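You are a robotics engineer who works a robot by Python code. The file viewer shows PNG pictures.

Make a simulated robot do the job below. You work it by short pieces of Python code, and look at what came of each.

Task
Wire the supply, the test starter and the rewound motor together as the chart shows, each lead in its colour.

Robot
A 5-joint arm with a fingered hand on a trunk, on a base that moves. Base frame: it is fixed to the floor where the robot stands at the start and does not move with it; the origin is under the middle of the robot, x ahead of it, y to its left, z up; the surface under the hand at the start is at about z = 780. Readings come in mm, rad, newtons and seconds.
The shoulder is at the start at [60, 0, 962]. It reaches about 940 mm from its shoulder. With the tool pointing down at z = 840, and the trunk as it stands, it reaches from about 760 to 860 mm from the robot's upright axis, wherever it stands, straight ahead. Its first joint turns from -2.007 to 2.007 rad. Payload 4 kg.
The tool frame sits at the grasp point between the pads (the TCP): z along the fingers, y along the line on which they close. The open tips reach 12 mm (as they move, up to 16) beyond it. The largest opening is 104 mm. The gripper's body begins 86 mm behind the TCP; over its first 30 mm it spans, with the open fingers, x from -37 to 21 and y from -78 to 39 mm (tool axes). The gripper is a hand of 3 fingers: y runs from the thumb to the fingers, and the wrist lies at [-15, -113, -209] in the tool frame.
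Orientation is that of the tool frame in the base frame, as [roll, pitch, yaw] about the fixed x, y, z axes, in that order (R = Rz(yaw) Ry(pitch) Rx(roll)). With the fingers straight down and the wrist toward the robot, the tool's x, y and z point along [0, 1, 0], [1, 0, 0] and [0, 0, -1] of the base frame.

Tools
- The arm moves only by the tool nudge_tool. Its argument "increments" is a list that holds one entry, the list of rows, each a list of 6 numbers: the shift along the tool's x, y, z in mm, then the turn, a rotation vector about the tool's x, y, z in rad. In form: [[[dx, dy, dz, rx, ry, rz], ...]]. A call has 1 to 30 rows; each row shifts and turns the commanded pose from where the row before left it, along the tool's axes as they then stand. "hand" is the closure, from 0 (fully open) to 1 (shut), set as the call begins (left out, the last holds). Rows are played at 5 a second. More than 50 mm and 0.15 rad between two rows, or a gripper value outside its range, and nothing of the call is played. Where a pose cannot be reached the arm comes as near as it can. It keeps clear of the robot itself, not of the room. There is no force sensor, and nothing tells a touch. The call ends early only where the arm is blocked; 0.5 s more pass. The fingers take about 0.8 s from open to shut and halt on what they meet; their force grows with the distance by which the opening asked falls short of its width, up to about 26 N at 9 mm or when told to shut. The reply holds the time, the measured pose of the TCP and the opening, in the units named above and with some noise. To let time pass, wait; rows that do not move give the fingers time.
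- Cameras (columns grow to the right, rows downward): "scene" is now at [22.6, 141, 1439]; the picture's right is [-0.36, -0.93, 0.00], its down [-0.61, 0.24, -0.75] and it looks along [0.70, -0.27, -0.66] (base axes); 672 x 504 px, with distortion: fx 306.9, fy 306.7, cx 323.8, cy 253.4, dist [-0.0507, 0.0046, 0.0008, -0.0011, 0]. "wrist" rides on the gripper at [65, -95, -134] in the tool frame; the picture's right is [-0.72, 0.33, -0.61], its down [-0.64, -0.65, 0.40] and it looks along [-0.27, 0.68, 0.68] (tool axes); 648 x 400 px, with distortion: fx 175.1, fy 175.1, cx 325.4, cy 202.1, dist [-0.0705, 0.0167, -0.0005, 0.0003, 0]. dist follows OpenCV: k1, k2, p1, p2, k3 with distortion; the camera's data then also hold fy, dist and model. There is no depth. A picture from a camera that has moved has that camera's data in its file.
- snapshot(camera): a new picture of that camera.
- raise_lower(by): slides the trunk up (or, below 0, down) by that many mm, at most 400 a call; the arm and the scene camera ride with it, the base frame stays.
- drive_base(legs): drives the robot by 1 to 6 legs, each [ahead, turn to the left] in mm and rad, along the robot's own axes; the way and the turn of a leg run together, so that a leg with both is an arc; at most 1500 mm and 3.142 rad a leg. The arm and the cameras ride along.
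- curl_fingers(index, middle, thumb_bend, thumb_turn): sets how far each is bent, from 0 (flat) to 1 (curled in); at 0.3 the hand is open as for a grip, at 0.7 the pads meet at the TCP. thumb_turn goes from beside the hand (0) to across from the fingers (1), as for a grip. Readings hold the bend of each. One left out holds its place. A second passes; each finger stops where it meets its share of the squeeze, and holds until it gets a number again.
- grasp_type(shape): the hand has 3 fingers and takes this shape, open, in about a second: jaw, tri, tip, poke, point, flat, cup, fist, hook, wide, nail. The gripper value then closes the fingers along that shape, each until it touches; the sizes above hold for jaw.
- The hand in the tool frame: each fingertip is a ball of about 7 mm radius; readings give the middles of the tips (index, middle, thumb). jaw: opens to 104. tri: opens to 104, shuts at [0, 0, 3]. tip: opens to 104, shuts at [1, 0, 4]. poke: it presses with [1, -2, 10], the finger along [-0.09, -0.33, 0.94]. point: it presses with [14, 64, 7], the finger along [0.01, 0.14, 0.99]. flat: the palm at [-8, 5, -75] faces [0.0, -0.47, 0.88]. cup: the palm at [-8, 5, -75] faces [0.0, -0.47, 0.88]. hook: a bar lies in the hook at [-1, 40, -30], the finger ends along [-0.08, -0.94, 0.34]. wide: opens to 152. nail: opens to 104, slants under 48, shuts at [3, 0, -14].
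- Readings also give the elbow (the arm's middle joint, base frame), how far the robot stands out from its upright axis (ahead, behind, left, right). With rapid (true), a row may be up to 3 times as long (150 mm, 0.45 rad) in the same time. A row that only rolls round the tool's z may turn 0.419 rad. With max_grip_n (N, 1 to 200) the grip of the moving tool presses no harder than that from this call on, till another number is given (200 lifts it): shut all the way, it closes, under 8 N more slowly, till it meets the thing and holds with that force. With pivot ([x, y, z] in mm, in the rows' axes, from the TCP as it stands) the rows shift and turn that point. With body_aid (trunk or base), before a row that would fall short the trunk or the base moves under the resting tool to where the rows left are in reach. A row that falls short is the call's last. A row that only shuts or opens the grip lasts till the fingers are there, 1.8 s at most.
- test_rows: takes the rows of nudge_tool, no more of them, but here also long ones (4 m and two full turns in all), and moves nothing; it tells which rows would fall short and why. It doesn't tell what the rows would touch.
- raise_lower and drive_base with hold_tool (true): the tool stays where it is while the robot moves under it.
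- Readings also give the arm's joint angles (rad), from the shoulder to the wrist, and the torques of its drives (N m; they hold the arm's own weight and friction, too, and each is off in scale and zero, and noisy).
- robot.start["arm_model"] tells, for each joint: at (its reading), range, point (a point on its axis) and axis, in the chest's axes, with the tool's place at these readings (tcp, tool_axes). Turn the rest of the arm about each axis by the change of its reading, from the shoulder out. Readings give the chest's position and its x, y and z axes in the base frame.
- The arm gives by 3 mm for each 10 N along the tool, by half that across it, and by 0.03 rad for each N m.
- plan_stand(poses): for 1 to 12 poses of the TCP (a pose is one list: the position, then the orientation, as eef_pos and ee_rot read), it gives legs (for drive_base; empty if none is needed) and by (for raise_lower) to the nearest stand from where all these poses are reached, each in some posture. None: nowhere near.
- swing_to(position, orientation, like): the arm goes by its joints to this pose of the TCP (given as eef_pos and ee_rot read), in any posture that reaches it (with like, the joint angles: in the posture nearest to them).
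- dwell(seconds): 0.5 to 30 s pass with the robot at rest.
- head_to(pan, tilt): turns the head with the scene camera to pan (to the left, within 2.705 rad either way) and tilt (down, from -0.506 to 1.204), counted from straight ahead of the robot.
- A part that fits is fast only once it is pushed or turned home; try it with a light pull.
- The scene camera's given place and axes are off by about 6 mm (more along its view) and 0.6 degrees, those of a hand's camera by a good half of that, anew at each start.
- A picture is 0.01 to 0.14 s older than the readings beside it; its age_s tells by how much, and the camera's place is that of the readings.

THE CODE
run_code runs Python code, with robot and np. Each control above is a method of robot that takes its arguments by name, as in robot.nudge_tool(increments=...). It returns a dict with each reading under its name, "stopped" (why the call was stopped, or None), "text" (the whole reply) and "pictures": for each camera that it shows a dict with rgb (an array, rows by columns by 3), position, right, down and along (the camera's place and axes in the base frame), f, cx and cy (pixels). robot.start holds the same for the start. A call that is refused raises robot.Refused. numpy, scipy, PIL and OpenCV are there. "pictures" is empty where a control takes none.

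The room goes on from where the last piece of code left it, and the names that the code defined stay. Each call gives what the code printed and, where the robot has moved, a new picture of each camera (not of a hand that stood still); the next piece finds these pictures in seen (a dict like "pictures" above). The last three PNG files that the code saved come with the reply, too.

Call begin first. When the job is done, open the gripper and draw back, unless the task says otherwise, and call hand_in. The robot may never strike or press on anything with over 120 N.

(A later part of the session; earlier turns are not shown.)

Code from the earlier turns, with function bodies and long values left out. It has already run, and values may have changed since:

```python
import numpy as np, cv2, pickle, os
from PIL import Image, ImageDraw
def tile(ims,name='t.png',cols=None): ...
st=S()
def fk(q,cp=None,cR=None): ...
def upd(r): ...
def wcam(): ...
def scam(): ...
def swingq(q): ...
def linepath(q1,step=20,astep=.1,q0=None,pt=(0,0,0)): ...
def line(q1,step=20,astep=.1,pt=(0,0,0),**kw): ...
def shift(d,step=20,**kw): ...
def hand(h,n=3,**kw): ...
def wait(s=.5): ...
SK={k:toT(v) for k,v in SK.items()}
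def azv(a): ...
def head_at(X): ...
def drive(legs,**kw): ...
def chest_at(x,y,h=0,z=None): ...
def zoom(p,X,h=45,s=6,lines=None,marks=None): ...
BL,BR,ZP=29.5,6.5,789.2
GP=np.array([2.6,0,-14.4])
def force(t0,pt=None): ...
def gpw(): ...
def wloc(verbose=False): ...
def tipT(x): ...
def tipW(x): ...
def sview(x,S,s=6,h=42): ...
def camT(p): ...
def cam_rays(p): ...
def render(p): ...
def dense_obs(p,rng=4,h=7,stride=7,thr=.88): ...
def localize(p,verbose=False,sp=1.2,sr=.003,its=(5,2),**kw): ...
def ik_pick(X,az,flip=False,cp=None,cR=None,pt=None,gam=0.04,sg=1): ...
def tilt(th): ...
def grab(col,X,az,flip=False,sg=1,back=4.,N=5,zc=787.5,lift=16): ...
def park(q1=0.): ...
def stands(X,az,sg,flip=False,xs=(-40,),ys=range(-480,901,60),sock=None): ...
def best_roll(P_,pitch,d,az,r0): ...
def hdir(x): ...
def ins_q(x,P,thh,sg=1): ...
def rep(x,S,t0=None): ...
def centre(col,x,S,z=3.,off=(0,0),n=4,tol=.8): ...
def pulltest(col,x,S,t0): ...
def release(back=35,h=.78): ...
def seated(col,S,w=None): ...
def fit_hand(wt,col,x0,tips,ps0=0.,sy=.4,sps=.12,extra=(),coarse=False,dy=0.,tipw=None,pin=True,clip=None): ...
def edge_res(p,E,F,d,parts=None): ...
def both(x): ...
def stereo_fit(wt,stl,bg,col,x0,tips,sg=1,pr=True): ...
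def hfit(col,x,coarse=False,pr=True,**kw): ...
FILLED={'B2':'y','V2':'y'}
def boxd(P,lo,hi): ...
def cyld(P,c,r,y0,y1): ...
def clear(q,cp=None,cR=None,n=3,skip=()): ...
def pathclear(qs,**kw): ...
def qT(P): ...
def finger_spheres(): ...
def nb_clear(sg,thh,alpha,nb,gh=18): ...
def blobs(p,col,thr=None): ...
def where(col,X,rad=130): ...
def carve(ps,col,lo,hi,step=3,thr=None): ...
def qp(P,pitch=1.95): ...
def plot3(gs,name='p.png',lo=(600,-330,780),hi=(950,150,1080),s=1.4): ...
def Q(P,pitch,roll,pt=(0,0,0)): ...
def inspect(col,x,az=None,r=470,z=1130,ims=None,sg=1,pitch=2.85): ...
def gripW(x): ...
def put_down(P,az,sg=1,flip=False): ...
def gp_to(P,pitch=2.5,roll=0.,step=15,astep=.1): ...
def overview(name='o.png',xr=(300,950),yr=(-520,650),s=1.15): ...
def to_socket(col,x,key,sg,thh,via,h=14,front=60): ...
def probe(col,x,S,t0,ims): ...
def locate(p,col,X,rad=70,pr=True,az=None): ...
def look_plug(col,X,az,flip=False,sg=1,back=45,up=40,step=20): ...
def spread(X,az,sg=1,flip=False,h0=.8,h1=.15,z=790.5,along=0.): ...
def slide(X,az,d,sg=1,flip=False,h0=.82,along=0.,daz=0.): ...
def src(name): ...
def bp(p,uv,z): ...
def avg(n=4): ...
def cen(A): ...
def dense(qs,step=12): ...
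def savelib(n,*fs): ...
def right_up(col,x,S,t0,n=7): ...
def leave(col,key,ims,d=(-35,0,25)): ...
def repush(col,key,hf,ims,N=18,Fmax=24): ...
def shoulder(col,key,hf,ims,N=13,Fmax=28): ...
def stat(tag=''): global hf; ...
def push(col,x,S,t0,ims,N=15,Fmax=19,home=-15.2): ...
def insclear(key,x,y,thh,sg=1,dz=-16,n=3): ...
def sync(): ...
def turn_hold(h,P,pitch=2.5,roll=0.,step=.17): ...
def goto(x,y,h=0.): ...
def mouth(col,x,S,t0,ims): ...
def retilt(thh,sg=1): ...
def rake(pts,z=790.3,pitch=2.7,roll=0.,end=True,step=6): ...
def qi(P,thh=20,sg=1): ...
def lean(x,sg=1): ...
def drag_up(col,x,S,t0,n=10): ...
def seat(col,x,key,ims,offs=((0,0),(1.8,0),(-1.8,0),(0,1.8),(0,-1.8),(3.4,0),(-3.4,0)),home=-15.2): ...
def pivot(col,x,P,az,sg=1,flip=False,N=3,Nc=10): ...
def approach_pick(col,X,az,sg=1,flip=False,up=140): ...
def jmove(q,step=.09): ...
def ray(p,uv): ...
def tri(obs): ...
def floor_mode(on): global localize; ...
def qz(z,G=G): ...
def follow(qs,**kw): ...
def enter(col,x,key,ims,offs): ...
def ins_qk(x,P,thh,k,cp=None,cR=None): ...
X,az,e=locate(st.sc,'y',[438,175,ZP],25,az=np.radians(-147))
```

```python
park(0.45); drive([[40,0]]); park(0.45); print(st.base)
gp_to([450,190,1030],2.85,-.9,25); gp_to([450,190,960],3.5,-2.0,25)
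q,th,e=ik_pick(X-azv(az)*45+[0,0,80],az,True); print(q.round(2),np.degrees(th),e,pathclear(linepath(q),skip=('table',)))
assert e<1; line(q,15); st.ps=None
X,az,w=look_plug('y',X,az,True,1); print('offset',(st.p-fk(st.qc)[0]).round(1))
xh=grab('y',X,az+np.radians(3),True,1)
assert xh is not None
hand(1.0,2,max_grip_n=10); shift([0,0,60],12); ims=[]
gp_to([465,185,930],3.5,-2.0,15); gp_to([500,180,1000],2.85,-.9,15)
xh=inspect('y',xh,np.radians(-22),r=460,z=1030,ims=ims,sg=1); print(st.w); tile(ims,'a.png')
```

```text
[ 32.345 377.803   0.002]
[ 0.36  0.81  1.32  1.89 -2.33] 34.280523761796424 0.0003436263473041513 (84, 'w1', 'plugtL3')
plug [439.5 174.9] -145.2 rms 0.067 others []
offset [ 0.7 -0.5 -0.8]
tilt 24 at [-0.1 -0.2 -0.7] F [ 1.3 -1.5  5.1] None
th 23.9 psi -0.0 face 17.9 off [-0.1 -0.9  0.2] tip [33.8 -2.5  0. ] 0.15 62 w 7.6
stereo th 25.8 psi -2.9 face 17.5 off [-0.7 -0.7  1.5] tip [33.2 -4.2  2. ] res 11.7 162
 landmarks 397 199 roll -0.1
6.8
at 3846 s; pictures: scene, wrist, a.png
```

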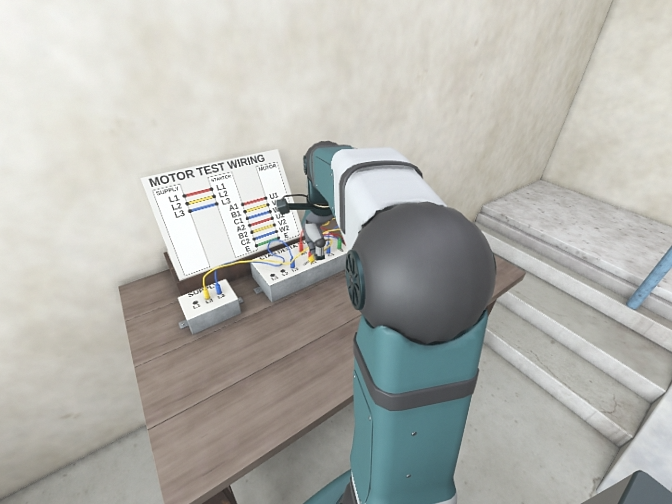

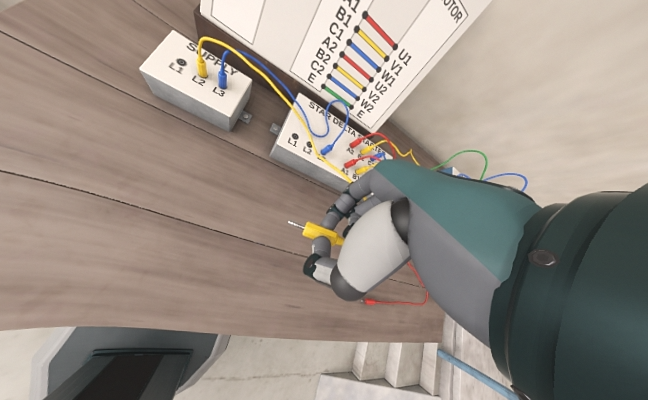

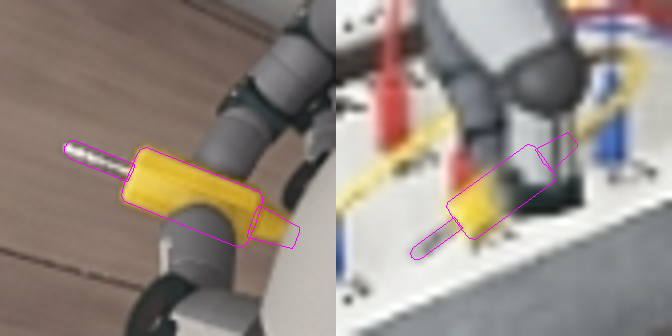

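```python
S=SK['tL2']
gp_to([545,110,1085],2.5,0.,15)
q=ins_q(xh,[545,110,1050],21,1); print(q.round(2),pathclear(linepath(q,12,.08,pt=GP)))
line(q,12,.08,pt=GP); wait(); xh=hfit('y',xh); ims=[Image.fromarray(wcam()['rgb'])]
for P in ([660,140,1070],[785,195,1050]):
    q=ins_q(xh,P,21,1); print(pathclear(linepath(q,12,.08,pt=GP))); line(q,12,.08,pt=GP); wait(); ims.append(Image.fromarray(wcam()['rgb']))
xh=hfit('y',xh); tile(ims[:2],'a.png')
```

```text
[ 0.48 -0.15  2.21 -0.2  -1.34] (90, 'thIP', 'table')
th 38.6 psi -2.9 face 18.0 off [-0.8 -0.7  0.9] tip [29.6 -4.2  8. ] 0.15 60 w 6.8
(90, 'thIP', 'table')
(90, 'thIP', 'table')
th 37.4 psi -2.9 face 17.9 off [-0.8 -0.7  1. ] tip [29.9 -4.2  7.5] 0.15 60 w 6.8
at 3861 s; pictures: scene, wrist, a.png
```

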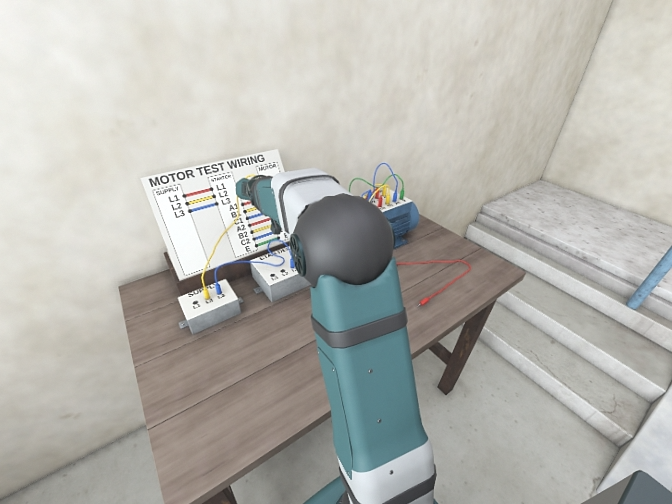

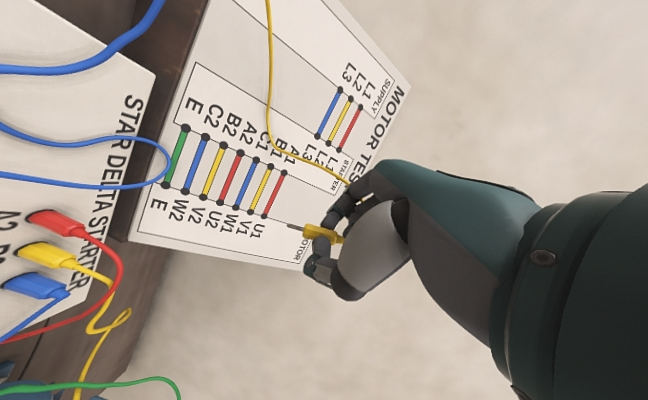

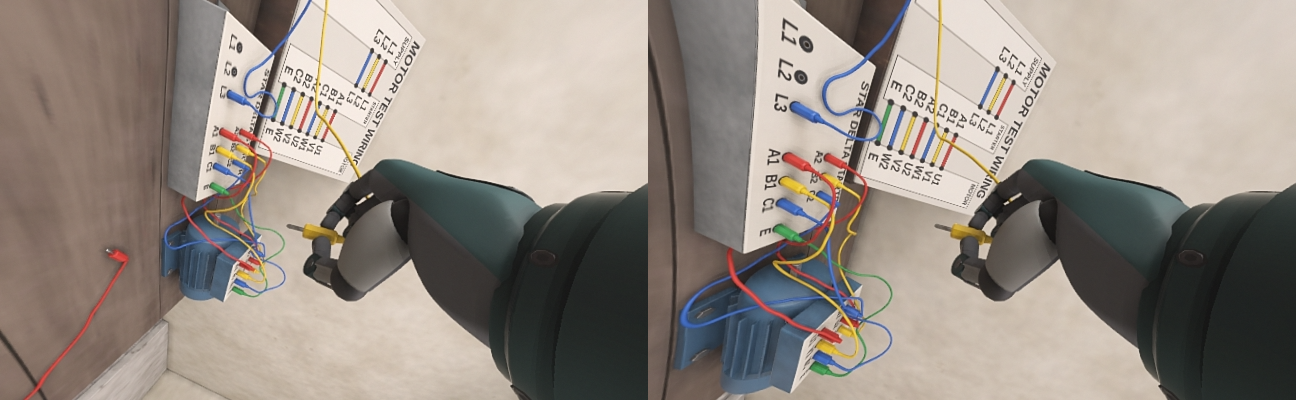

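```python
ims=[]
for P in ([785,205,985],[760,207,935],[722,205,892]):
    q=ins_q(xh,P,29,1); print(pathclear(linepath(q,12,.08,pt=GP))); line(q,10,.06,pt=GP); wait(); ims.append(Image.fromarray(wcam()['rgb'])); xh=hfit('y',xh)
tile(ims[:2],'a.png')
for thh in (24,29,33): print(thh,clear(ins_q(xh,S+[0,0,-3],thh,1)),insclear('tL2',st.base[0],st.base[1],thh))
```

```text
(86, 'iPIP', 'chart')
th 33.8 psi -2.9 face 17.8 off [-0.7 -0.7  1. ] tip [31.1 -4.2  5.7] 0.19 61 w 6.8
(79, 'thIP', 'plugtL3')
th 33.9 psi -2.9 face 17.6 off [-0.7 -0.7  0.9] tip [31.  -4.2  5.6] 0.15 60 w 6.8
(39, 'thIP', 'plugtL3')
th 32.9 psi -2.9 face 17.8 off [-0.6 -0.7  0.9] tip [31.5 -4.2  5.1] 0.17 62 w 6.8
24 [(25, 'iDIP', 'starter'), (29, 'thIP', 'plugtL3'), (70, 'cam', 'table')] (-14, 0, [(12, 'iDIP', 'starter'), (23, 'thIP', 'plugtL3'), (58, 'cam', 'table')])
29 [(25, 'iDIP', 'starter'), (27, 'thIP', 'plugtL3'), (79, 'thIP', 'plugA1')] (-14, 0, [(13, 'iDIP', 'starter'), (23, 'thIP', 'plugtL3'), (70, 'cam', 'table')])
33 [(25, 'thIP', 'plugtL3'), (26, 'iDIP', 'starter'), (77, 'thIP', 'plugA1')] (-14, 0, [(13, 'iDIP', 'starter'), (24, 'thIP', 'plugtL3'), (73, 'thIP', 'plugA1')])
at 3867 s; pictures: scene, wrist, a.png
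```

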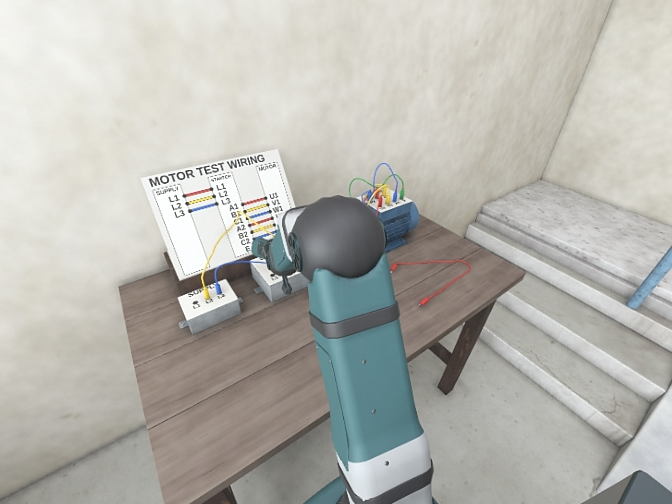

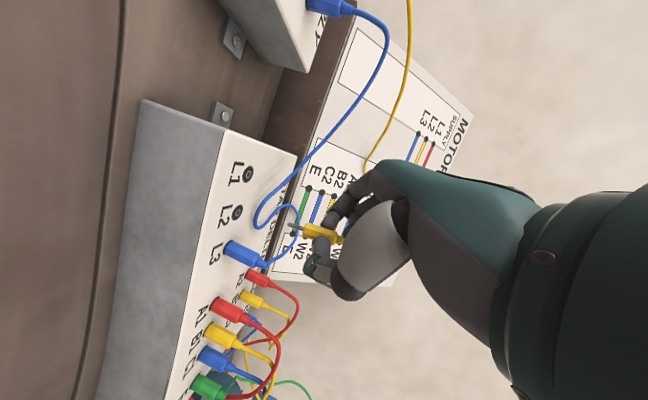

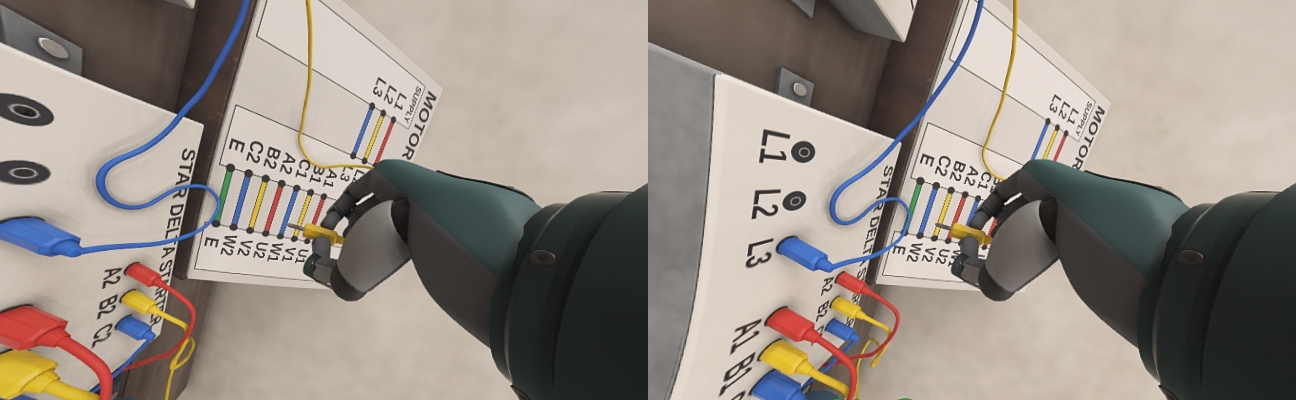

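```python
line(ins_q(xh,S+[0,0,13],30,1),6,.08,pt=GP); wait(); xh=hfit('y',xh); rep(xh,S); ims=[sview(xh,S,4)]
xh,ok=seat('y',xh,'tL2',ims,offs=((.8,-.3),(-1,0),(2.6,-.3),(0,1.8))); print(ok,st.w); tile(ims,'a.png')
```

```text
th 33.8 psi -2.9 face 18.8 off [-0.9 -0.7  1.2] tip [30.3 -4.3  6.2] 0.19 61 w 6.1
 tip [ 3.1 -3.5 14.7] dir [ 0.   -0.09] th 34 F None w 6.1 nl 174 fit 0.19/61
 tip [ 1.6 -1.4  6.4] dir [ 0.02 -0.12] th 36 F None w 6.1 nl 152 fit 0.19/62
 tip [-0.3  1.   3.8] dir [ 0.01 -0.1 ] th 35 F None w 6.0 nl 137 fit 0.19/62
 tip [ 0.8 -0.6  3.8] dir [ 0.   -0.09] th 34 F None w 6.0 nl 143 fit 0.19/60
 tip [ 1.  -0.7  2.8] dir [ 0.01 -0.1 ] th 35 F [-0.8  0.2  0.5] w 6.0 nl 139 fit 0.18/61
 tip [ 1.1 -0.7  0.9] dir [ 0.01 -0.1 ] th 35 F [0.1 0.  0.3] w 6.0 nl 133 fit 0.20/62
 tip [ 1.  -0.2 -1. ] dir [ 0.   -0.09] th 34 F [ 0.6  0.1 -0.3] w 6.0 nl 129 fit 0.20/61
 tip [ 1.7 -0.9 -2.5] dir [ 0.02 -0.12] th 36 F [0.1 0.4 0.3] w 5.5 nl 122 fit 0.18/63
 tip [ 1.6 -0.7 -3.4] dir [ 0.03 -0.12] th 37 F [ 2.4 -0.1  1.2] w 5.5 nl 128 fit 0.16/60
 tip [ 1.7 -0.7 -3.8] dir [ 0.04 -0.14] th 38 F [ 1.8 -0.1  3.1] w 6.1 nl 124 fit 0.17/58
 tip [ 1.4 -0.4 -4.2] dir [ 0.03 -0.13] th 37 F [-1.   1.4  5.5] w 5.7 nl 124 fit 0.24/56
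 tip [ 1.4 -0.6 -5. ] dir [-0.   -0.09] th 34 F [-1.3  1.4  4.3] w 5.7 nl 127 fit 0.18/59
 tip [ 1.3 -0.2 -5.5] dir [-0.06 -0.01] th 29 F [0.5 1.  3.1] w 5.7 nl 136 fit 0.18/60
 tip [-2.2  1.  -8.3] dir [-0.08  0.03] th 26 F [2.4 0.4 0.9] w 5.6 nl 133 fit 0.22/58
 tip [-1.8  1.2 -9.4] dir [-0.09  0.04] th 25 F [ 0.7 -0.4  3.6] w 5.9 nl 134 fit 0.15/59
 tip [-1.   0.6 -9.6] dir [-0.08  0.02] th 26 F [-1.1  0.6  6.1] w 5.9 nl 130 fit 0.21/59
 tip [ -0.7  -0.1 -10.2] dir [-0.05 -0.01] th 28 F [-0.1 -0.8  8.3] w 5.9 nl 117 fit 0.19/57
 tip [ -0.9   0.3 -11.1] dir [-0.06  0.01] th 27 F [0.7 0.3 9.8] w 6.0 nl 122 fit 0.20/54
 tip [ -0.8   0.3 -11.5] dir [-0.06  0.01] th 27 F [ 0.6 -2.  10.7] w 6.0 nl 127 fit 0.21/53
 tip [ -0.6   0.2 -15. ] dir [-0.06  0.  ] th 28 F [-1.3  0.1  9.4] w 6.1 nl 104 fit 0.23/52
 tip [ -0.9   0.1 -14.9] dir [-0.06  0.  ] th 28 F [-3.4 -1.7 14. ] w 6.1 nl 105 fit 0.25/53
 tip [ -1.   -0.1 -15. ] dir [-0.06 -0.  ] th 28 F [-0.9 -0.7 14.7] w 6.1 nl 105 fit 0.31/53
 tip [ -1.1   0.1 -15.2] dir [-0.06  0.01] th 27 F [ 1.8 -1.  12.6] w 6.0 nl 108 fit 0.20/50
 tip [ -0.9  -0.7 -15.1] dir [-0.05 -0.  ] th 28 F [-0.5  0.8 14.8] w 5.8 nl 97 fit 0.22/46
 tip [ -1.3  -0.4 -15. ] dir [-0.06  0.01] th 27 F [-1.3  0.5 16.1] w 5.8 nl 97 fit 0.19/42
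 tip [ -1.1  -0.5 -14.4] dir [-0.06  0.01] th 27 F [-0.3 -3.5 15.6] w 5.7 nl 97 fit 0.28/39
 tip [ -0.5   0.  -15.7] dir [-0.06  0.01] th 28 F [ 2.9  0.6 13.8] w 5.7 nl 97 fit 0.25/40
 tip [ -2.2   0.2 -15.2] dir [-0.1   0.05] th 24 F [ 4.3  1.6 -2.8] w 5.0 nl 100 fit 0.17/45
holds True
True 4.9
at 3893 s; pictures: scene, wrist, a.png
```

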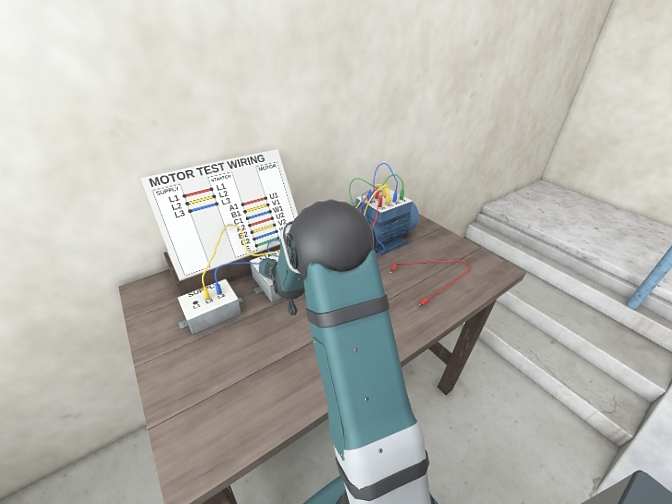

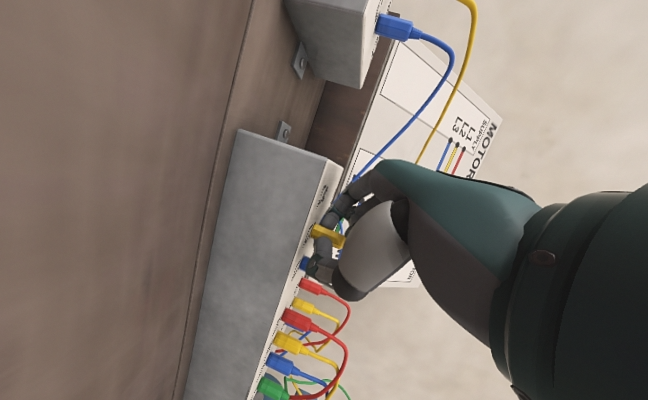

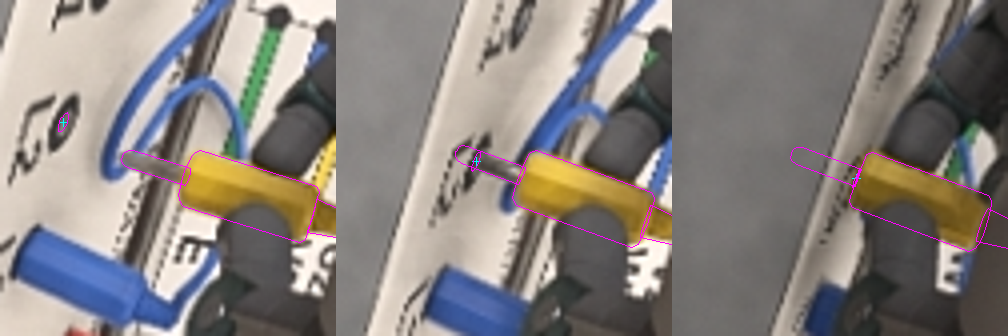

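```python
ims=[]; t1=st.tau.copy(); release(); st.ps=None; shift([-25,10,12],8); wait(); dz,im=seated('y',S); print('seat',dz); FILLED['tL2']='y'
head_at(S+[0,30,50]); wait(); sc,n=localize(scam()); tile([im,zoom(st.wl,S+[0,0,40],70,4),zoom(sc,S+[0,30,60],60,5)],'a.png')
```

```text
seat -0.32125608307206394
at 3900 s; pictures: scene, wrist, a.png
```

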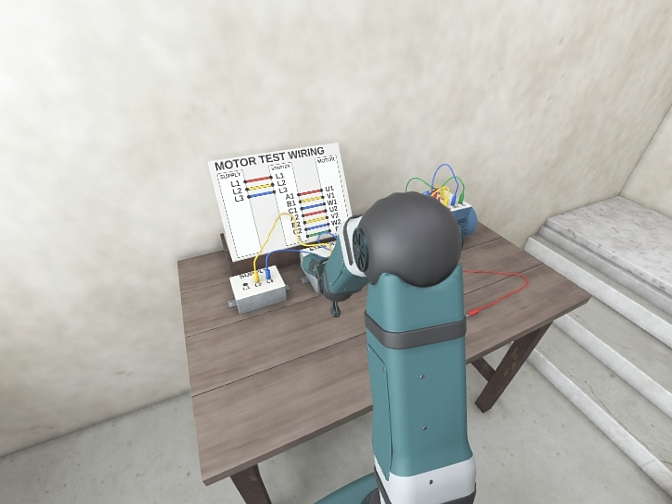

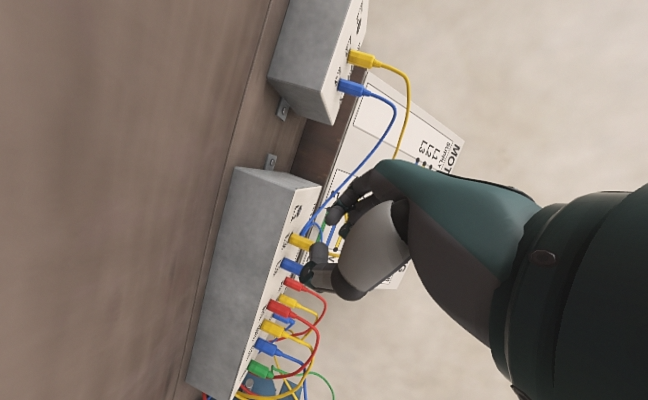

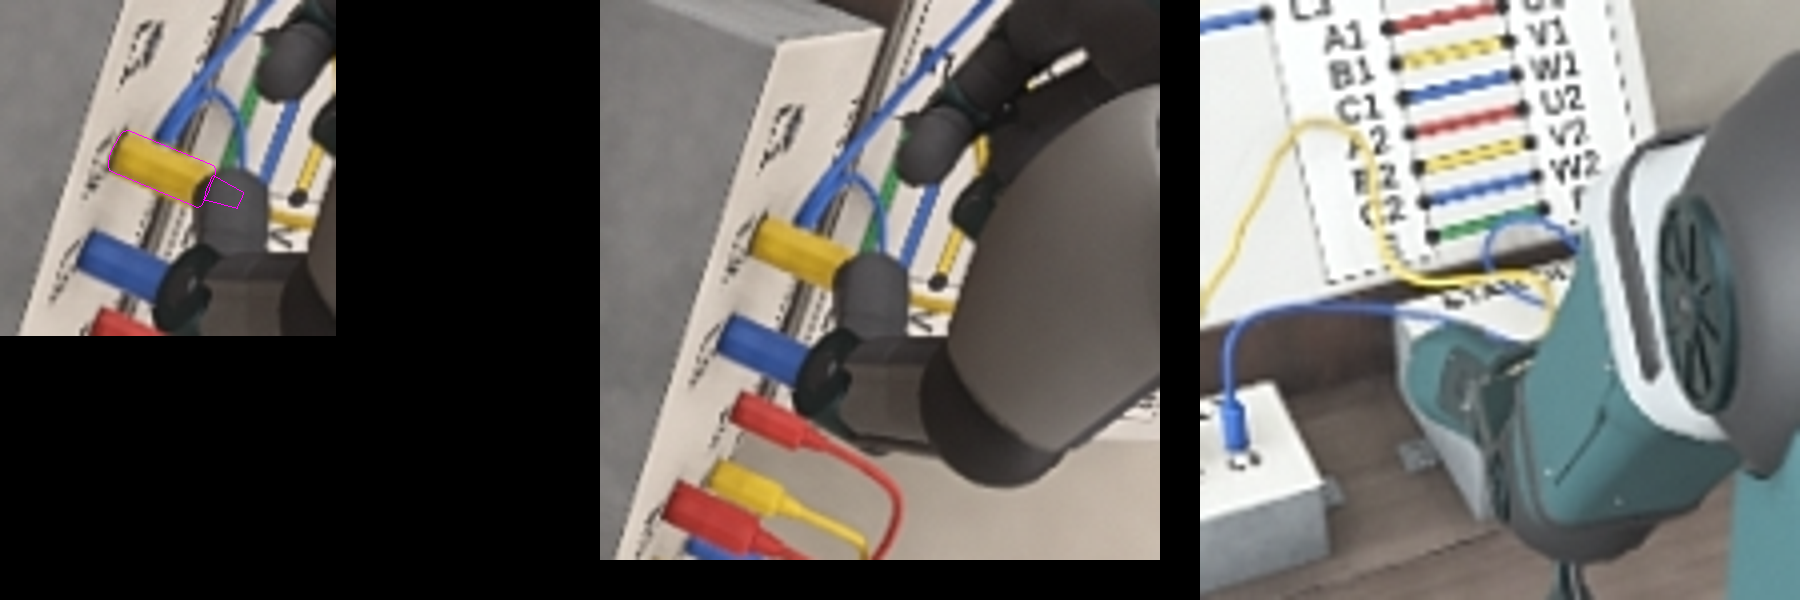

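```python
shift([-50,10,10],12); shift([-30,0,60],20); gp_to([520,260,1050],2.4,-.3,20); park(0.6)
goto(-30,-130,0); park(1.25); head_at([520,-100,790]); wait(); overview('o.png',(300,850),(-500,500),1.3);
```

```text
base [ -36.214 -126.744   -0.006]
at 3920 s; pictures: scene, wrist, o.png
```

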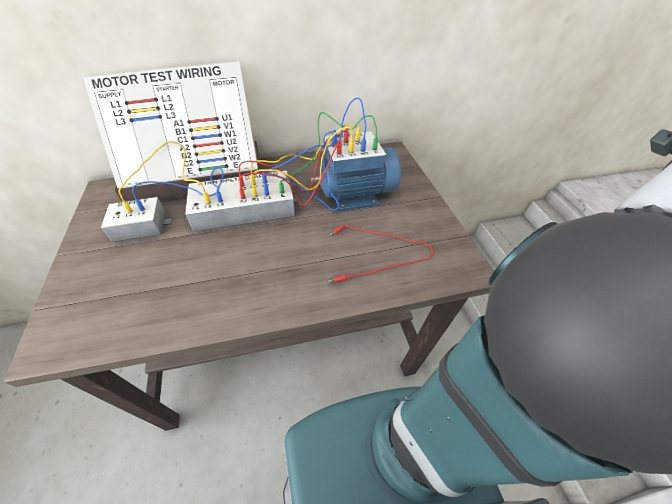

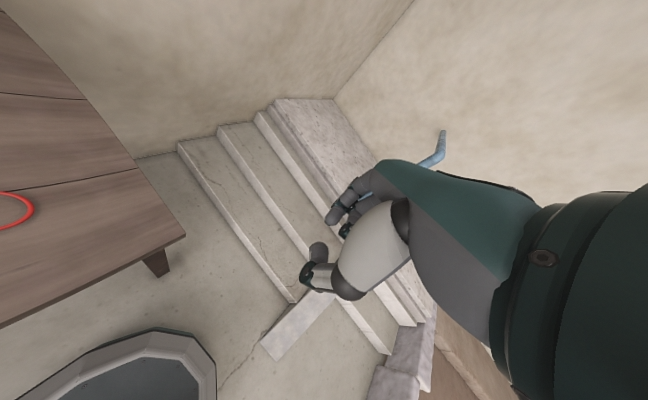

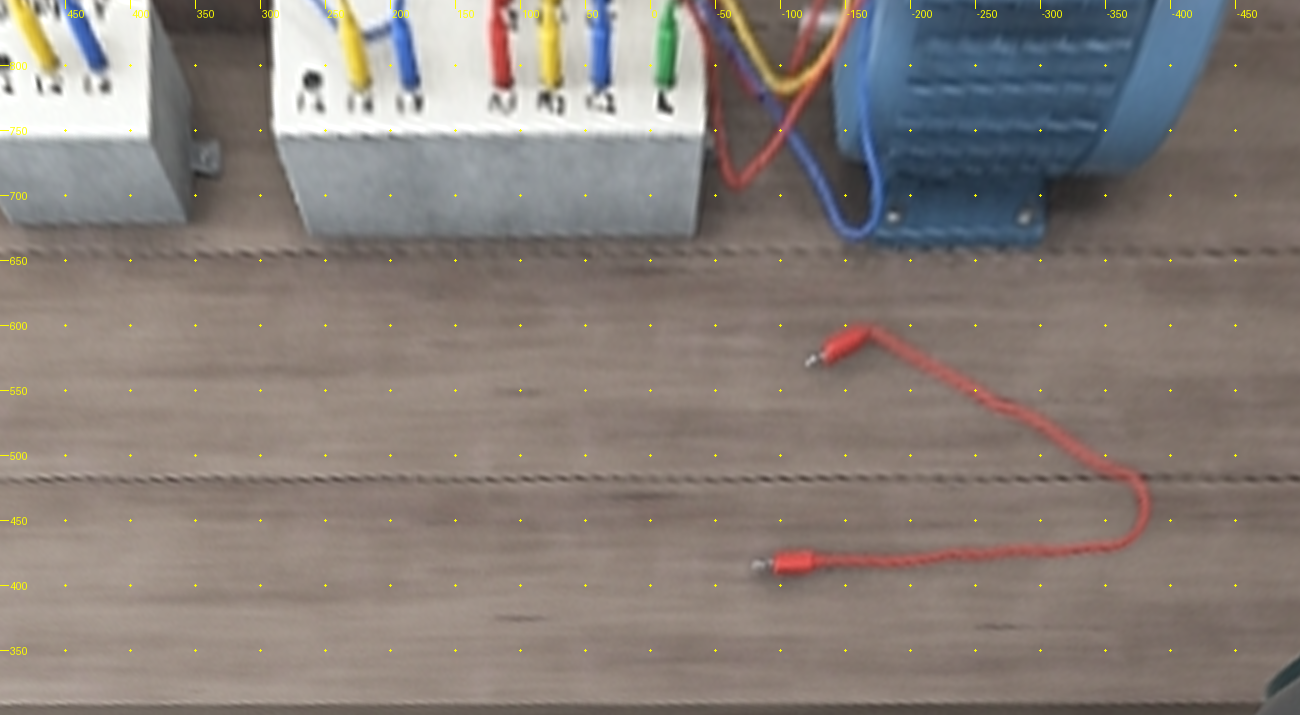

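```python
X,az,e=locate(st.sc,'r',[415,-110,ZP],25,az=np.radians(93))
park(0.1); drive([[-45,0]]); park(0.); print(st.base)
X,az=approach_pick('r',X,az,1,False,140); print('offset',(st.p-fk(st.qc)[0]).round(1))
xh=grab('r',X,az,False,1)
assert xh is not None
hand(1.0,2,max_grip_n=10); shift([0,0,60],12)
gp_to([450,0,940],2.45,0.,14); gp_to([480,200,960],2.45,0.1,14); gp_to([495,390,880],2.4,0.45,14); wait(); xh=hfit('r',xh)
q,th,e=ik_pick(np.array([497,430,790.]),np.radians(104)); print(q.round(2),np.degrees(th),e,clear(q))
head_at([480,100,790]); wait()
```

```text
plug [ 415.3 -110.8] 93.1 rms 0.056 others []
[ -79.53  -129.793   -0.008]
plug [ 415. -109.] 93.7 rms 0.072 others []
offset [-2.   0.6  0.3]
tilt -3 at [-0.8  0.5 -2.2] F [-1.  -0.2  2.6] None
th -3.8 psi 0.0 face 17.3 off [ 0.  -0.9  0.4] tip [ 36.5  -2.  -16.5] 0.12 58 w 7.6
th -2.2 psi -0.0 face 18.3 off [-0.  -1.  -0.9] tip [ 36.1  -2.8 -16.1] 0.06 56 w 6.8
[-0.79  0.95  1.27  0.1   0.7 ] 28.187123806899223 9.955610349057628e-05 [(22, 'thenar2', 'table'), (114, 'palm4', 'supply'), (159, 'palm4', 'plugsL2')]
at 3951 s; pictures: scene, wrist
```

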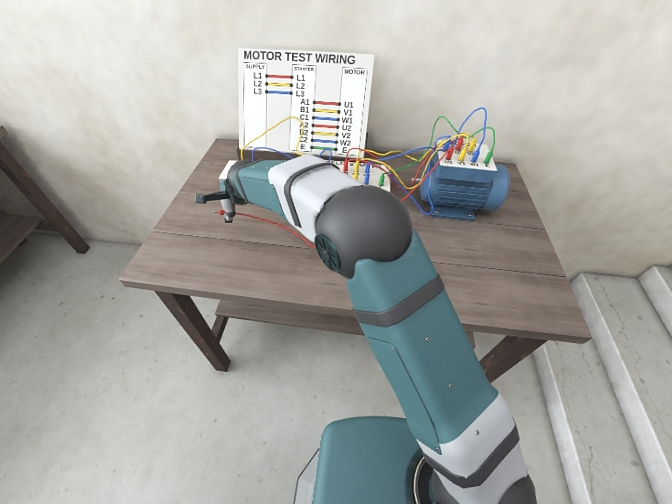

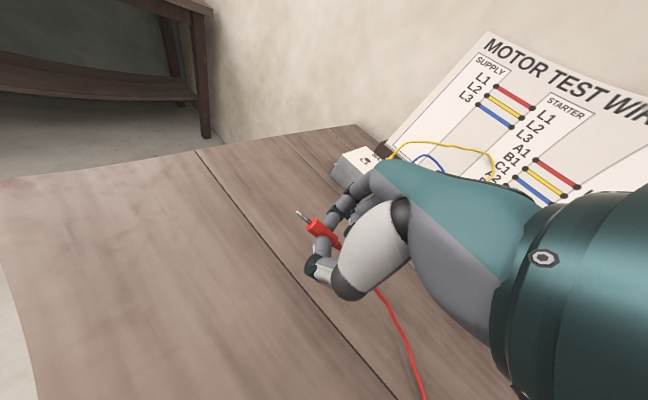

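```python
for y in (480,460,440):
    ok=all(ik_pick(np.array([500,y,z]),np.radians(105))[2]<1 for z in (790.,845.))
    if ok: break
print(y); put_down([500,y],np.radians(105),1,False)
gp_to([470,330,1050],2.4,0.,20); park(0.); goto(-30,540,0); park(1.3); head_at([520,300,790]); wait(); overview('o.png',(300,850),(-300,650),1.3);
```

```text
480
down [0.2 1.  0.5]
base [-31.476 546.171   0.004]
at 3985 s; pictures: scene, wrist, o.png
```

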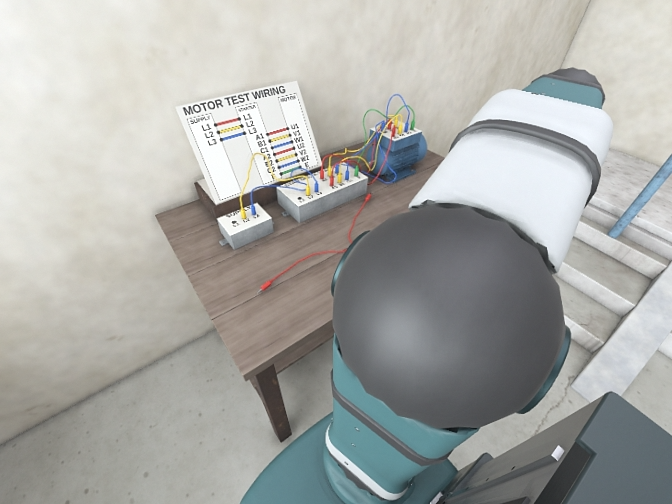

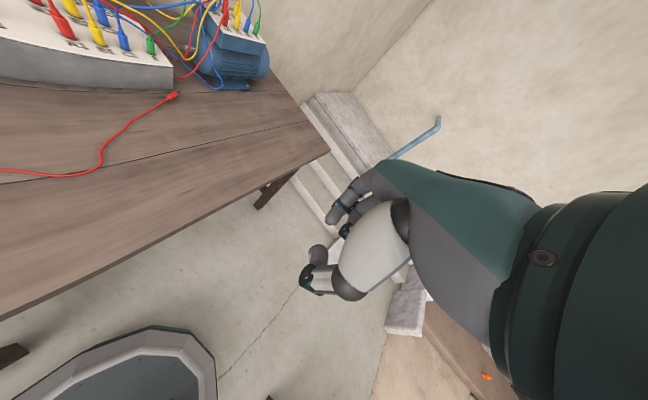

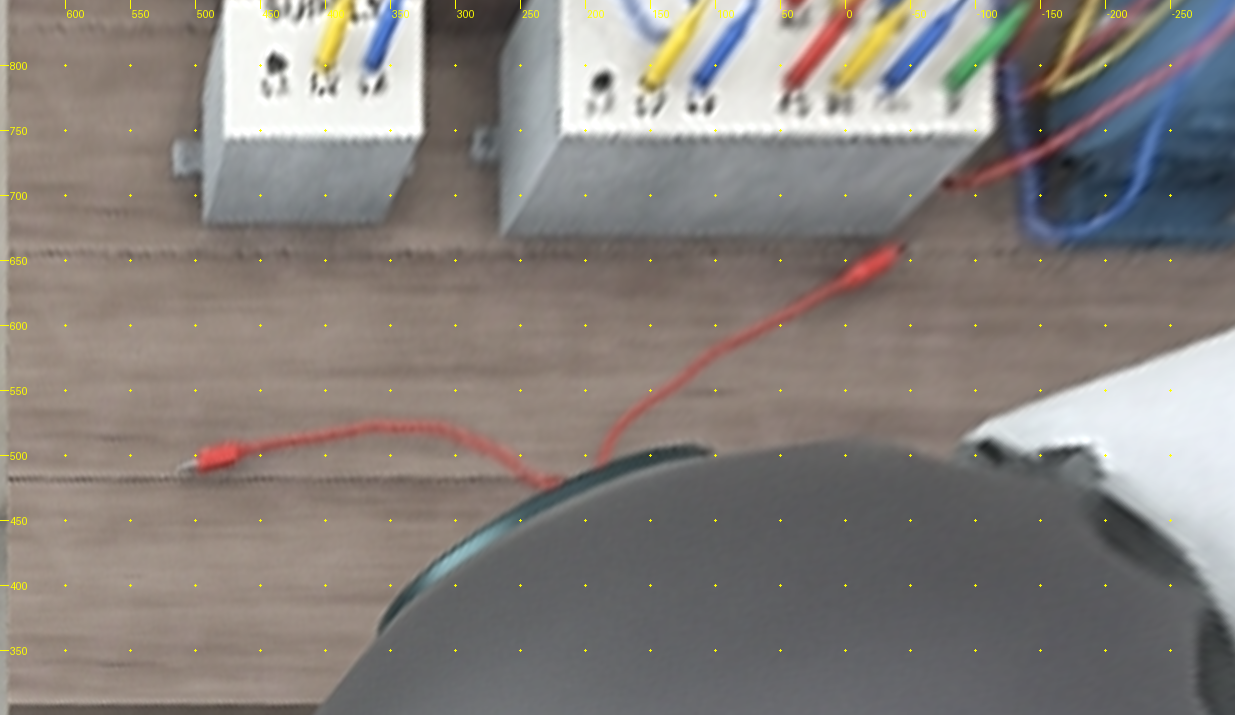

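```python
X,az,e=locate(st.sc,'r',[497,483,ZP],25,az=np.radians(105))
park(0.1); X,az=approach_pick('r',X,az,1,False,140); print('offset',(st.p-fk(st.qc)[0]).round(1))
xh=grab('r',X,az-np.radians(4),False,1)
assert xh is not None
hand(1.0,2,max_grip_n=10); shift([0,0,60],12)
gp_to([490,400,1000],2.45,0.,14); gp_to([470,280,1150],2.4,0.,14); upd(robot.raise_lower(by=130)); gp_to([470,170,1290],2.4,0.,12); upd(robot.raise_lower(by=140))
gp_to([470,70,1440],2.4,0.,10); wait(5); xh=hfit('r',xh); w=st.wraw; print('offset',(st.p-fk(st.qc)[0]).round(1))
```

```text
plug [496.6 482.2] 104.3 rms 0.061 others []
plug [496.  482.5] 105.1 rms 0.109 others []
offset [ 0.8 -0.1 -1.3]
tilt -17 at [-0.9  0.  -0.6] F [-1.5 -1.1  3.7] 105
th -14.8 psi -0.1 face 18.4 off [-0.2 -0.9 -0.6] tip [ 36.5  -6.  -23.9] 0.11 67 w 9.3
th -24.0 psi -0.1 face 18.6 off [ 0. -1.  0.] tip [ 34.6  -5.  -28.1] 0.22 60 w 6.9
offset [-2.3  0.2 -2.6]
at 4027 s; pictures: scene, wrist
```

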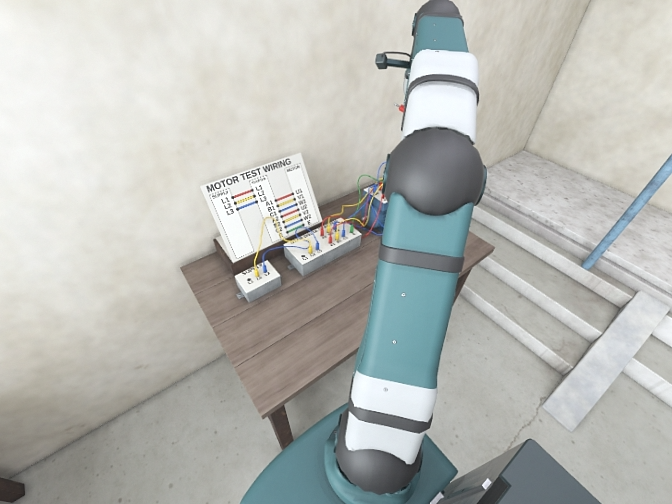

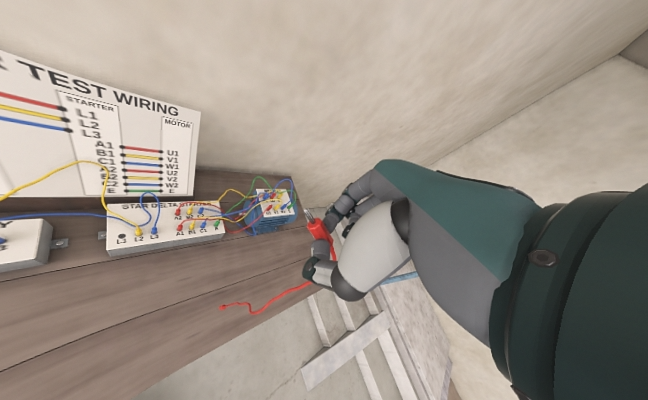

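```python
B=bp(w,(223,306),905.); p,R=fk(st.qc); G=p+R@GP; off=(B-G)[:2]; print(B.round(),off.round())
P0=np.array([425,35])-off; print(P0)
gp_to([P0[0],P0[1],1440],2.4,0.,10); wait(4); gp_to([P0[0],P0[1],1350],2.4,0.,12); gp_to([P0[0],P0[1]+40,1335],2.4,0.,10)
for P,dz in [([P0[0]+5,P0[1]+100,1335],67),([P0[0]+10,P0[1]+165,1268],67),([P0[0]+15,P0[1]+225,1201],68),([500,P0[1]+285,1133],68)]:
    gp_to(P,2.4,0.,14); upd(robot.raise_lower(by=-dz))
print(st.cp,'offset',(st.p-fk(st.qc)[0]).round(1),st.w)
gp_to([510,445,980],2.45,0.,14); gp_to([520,505,880],2.45,0.2,12); wait(); print('offset',(st.p-fk(st.qc)[0]).round(1))
put_down([528,530],np.radians(68),1,False)
swingq(st.qc); X,az,w=look_plug('r',np.array([529,534,ZP]),np.radians(72))
q,th,e=ik_pick(np.r_[X[:2],790],az); print(np.degrees(th).round(),e,clear(q)); print(insclear('sL1',st.base[0],st.base[1],21))
head_at([480,250,790]);
```

```text
[426.  36. 905.] [-44. -34.]
[469.334  68.934]
[-31.219 547.028 970.3  ] offset [-1.9 -0.  -3.8] 6.6
offset [-2.4  0.  -3.3]
down [1.7 0.6 0.4]
plug [523.8 537.8] 80.5 rms 0.041 others []
5.0 0.0006175888550653461 [(27, 'thenar2', 'table'), (99, 'palm4', 'supply'), (165, 'palm4', 'plugsL2')]
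(-5, 0, [(12, 'thIP', 'supply'), (18, 'thIP', 'plugsL2'), (39, 'thIP', 'plugsL3')])
at 4070 s; pictures: scene, wrist
```

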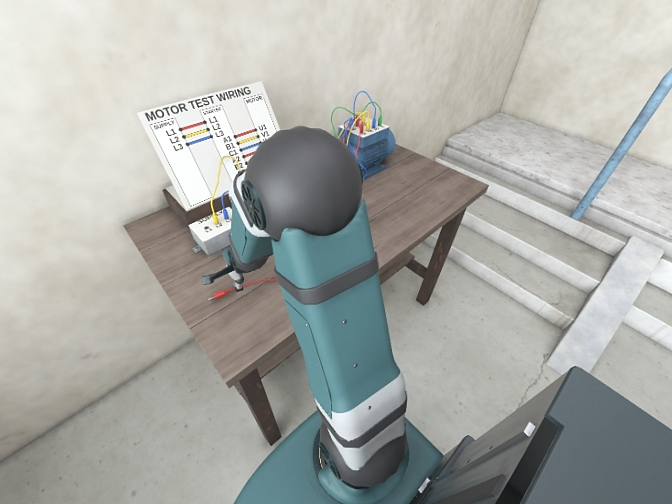

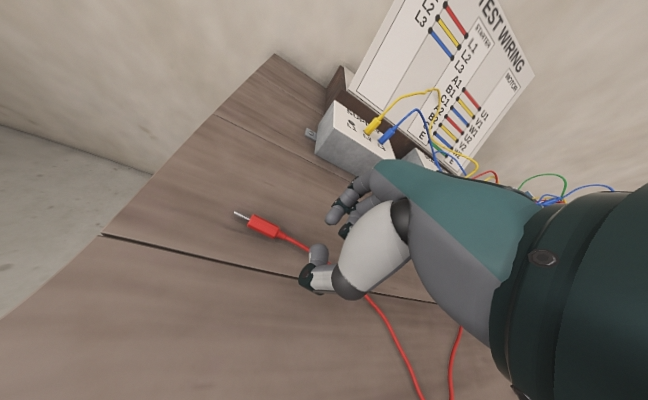

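```python
xh=grab('r',X,az-np.radians(3),False,1)
assert xh is not None
hand(1.0,2,max_grip_n=10); shift([0,0,60],12); ims=[]
xh=inspect('r',xh,np.radians(-6),r=490,z=1000,ims=ims,sg=1); print(st.w); tile(ims,'a.png')
```

```text
tilt 7 at [-0.3 -1.  -1.2] F [0.5 0.6 1.5] 295
th 9.1 psi -0.1 face 19.3 off [ 0.1 -1.  -0.5] tip [38.1 -3.5 -9.3] 0.2 64 w 7.3
stereo th 7.1 psi -1.5 face 19.5 off [-0.  -0.6  0.2] tip [37.4 -3.5 -9.3] res 12.2 157
 landmarks 345 31 roll -0.1
5.3
at 4090 s; pictures: scene, wrist, a.png
```

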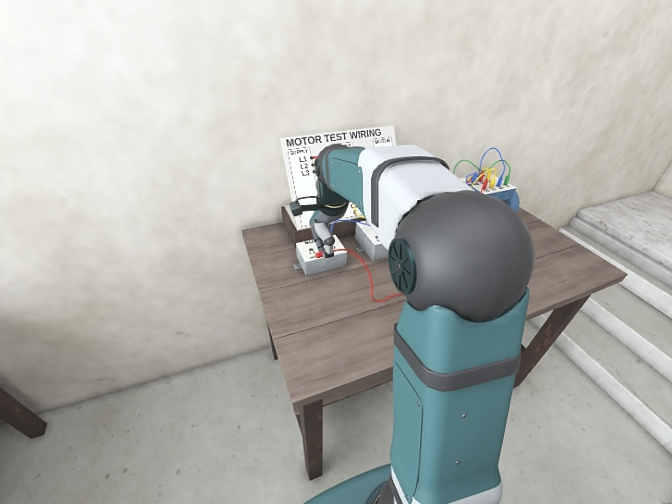

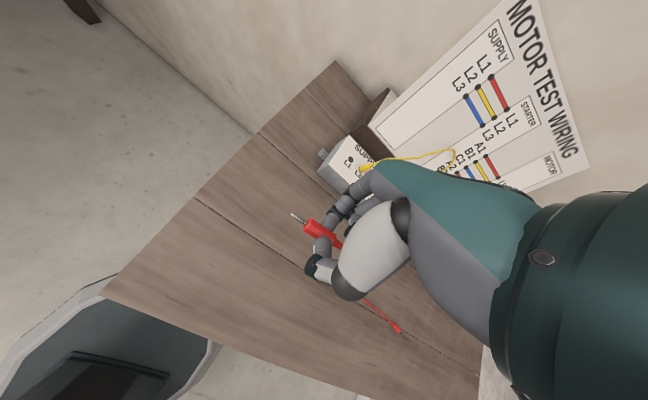

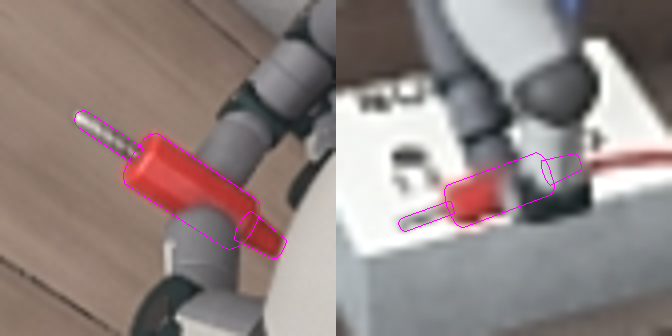

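```python
xh=to_socket('r',xh,'sL1',1,19,[615,470,920]); print(st.w); S=SK['sL1']
ims=[sview(xh,S,5)]; tile(ims,'a.png')
for thh in (21,17,13): print(thh,clear(ins_q(xh,S+[1,0,-3],thh,1)))
```

```text
clear (90, 'thIP', 'table')
th 2.2 psi -1.5 face 19.7 off [-0.  -0.6  0.5] tip [ 37.8  -3.5 -12.1] 0.14 65 w 5.3
clear (47, 'iDIP', 'supply')
clear (15, 'thIP', 'plugsL2') final [(8, 'thIP', 'plugsL2'), (11, 'thIP', 'supply'), (31, 'thIP', 'plugsL3')]
th 2.8 psi -1.5 face 19.7 off [-0.  -0.6  0.4] tip [ 37.8  -3.5 -11.7] 0.11 64 w 5.3
 tip [ 0.4 -1.5 15. ] dir [-0.22  0.17] th 3 F None w 5.3 nl 145 fit 0.11/64
5.3
21 [(9, 'thIP', 'plugsL2'), (24, 'thIP', 'supply'), (33, 'thIP', 'plugsL3')]
17 [(11, 'thIP', 'plugsL2'), (24, 'thIP', 'supply'), (35, 'thIP', 'plugsL3')]
13 [(13, 'thIP', 'plugsL2'), (24, 'thenar2', 'supply'), (33, 'cam', 'table')]
at 4106 s; pictures: scene, wrist, a.png
```

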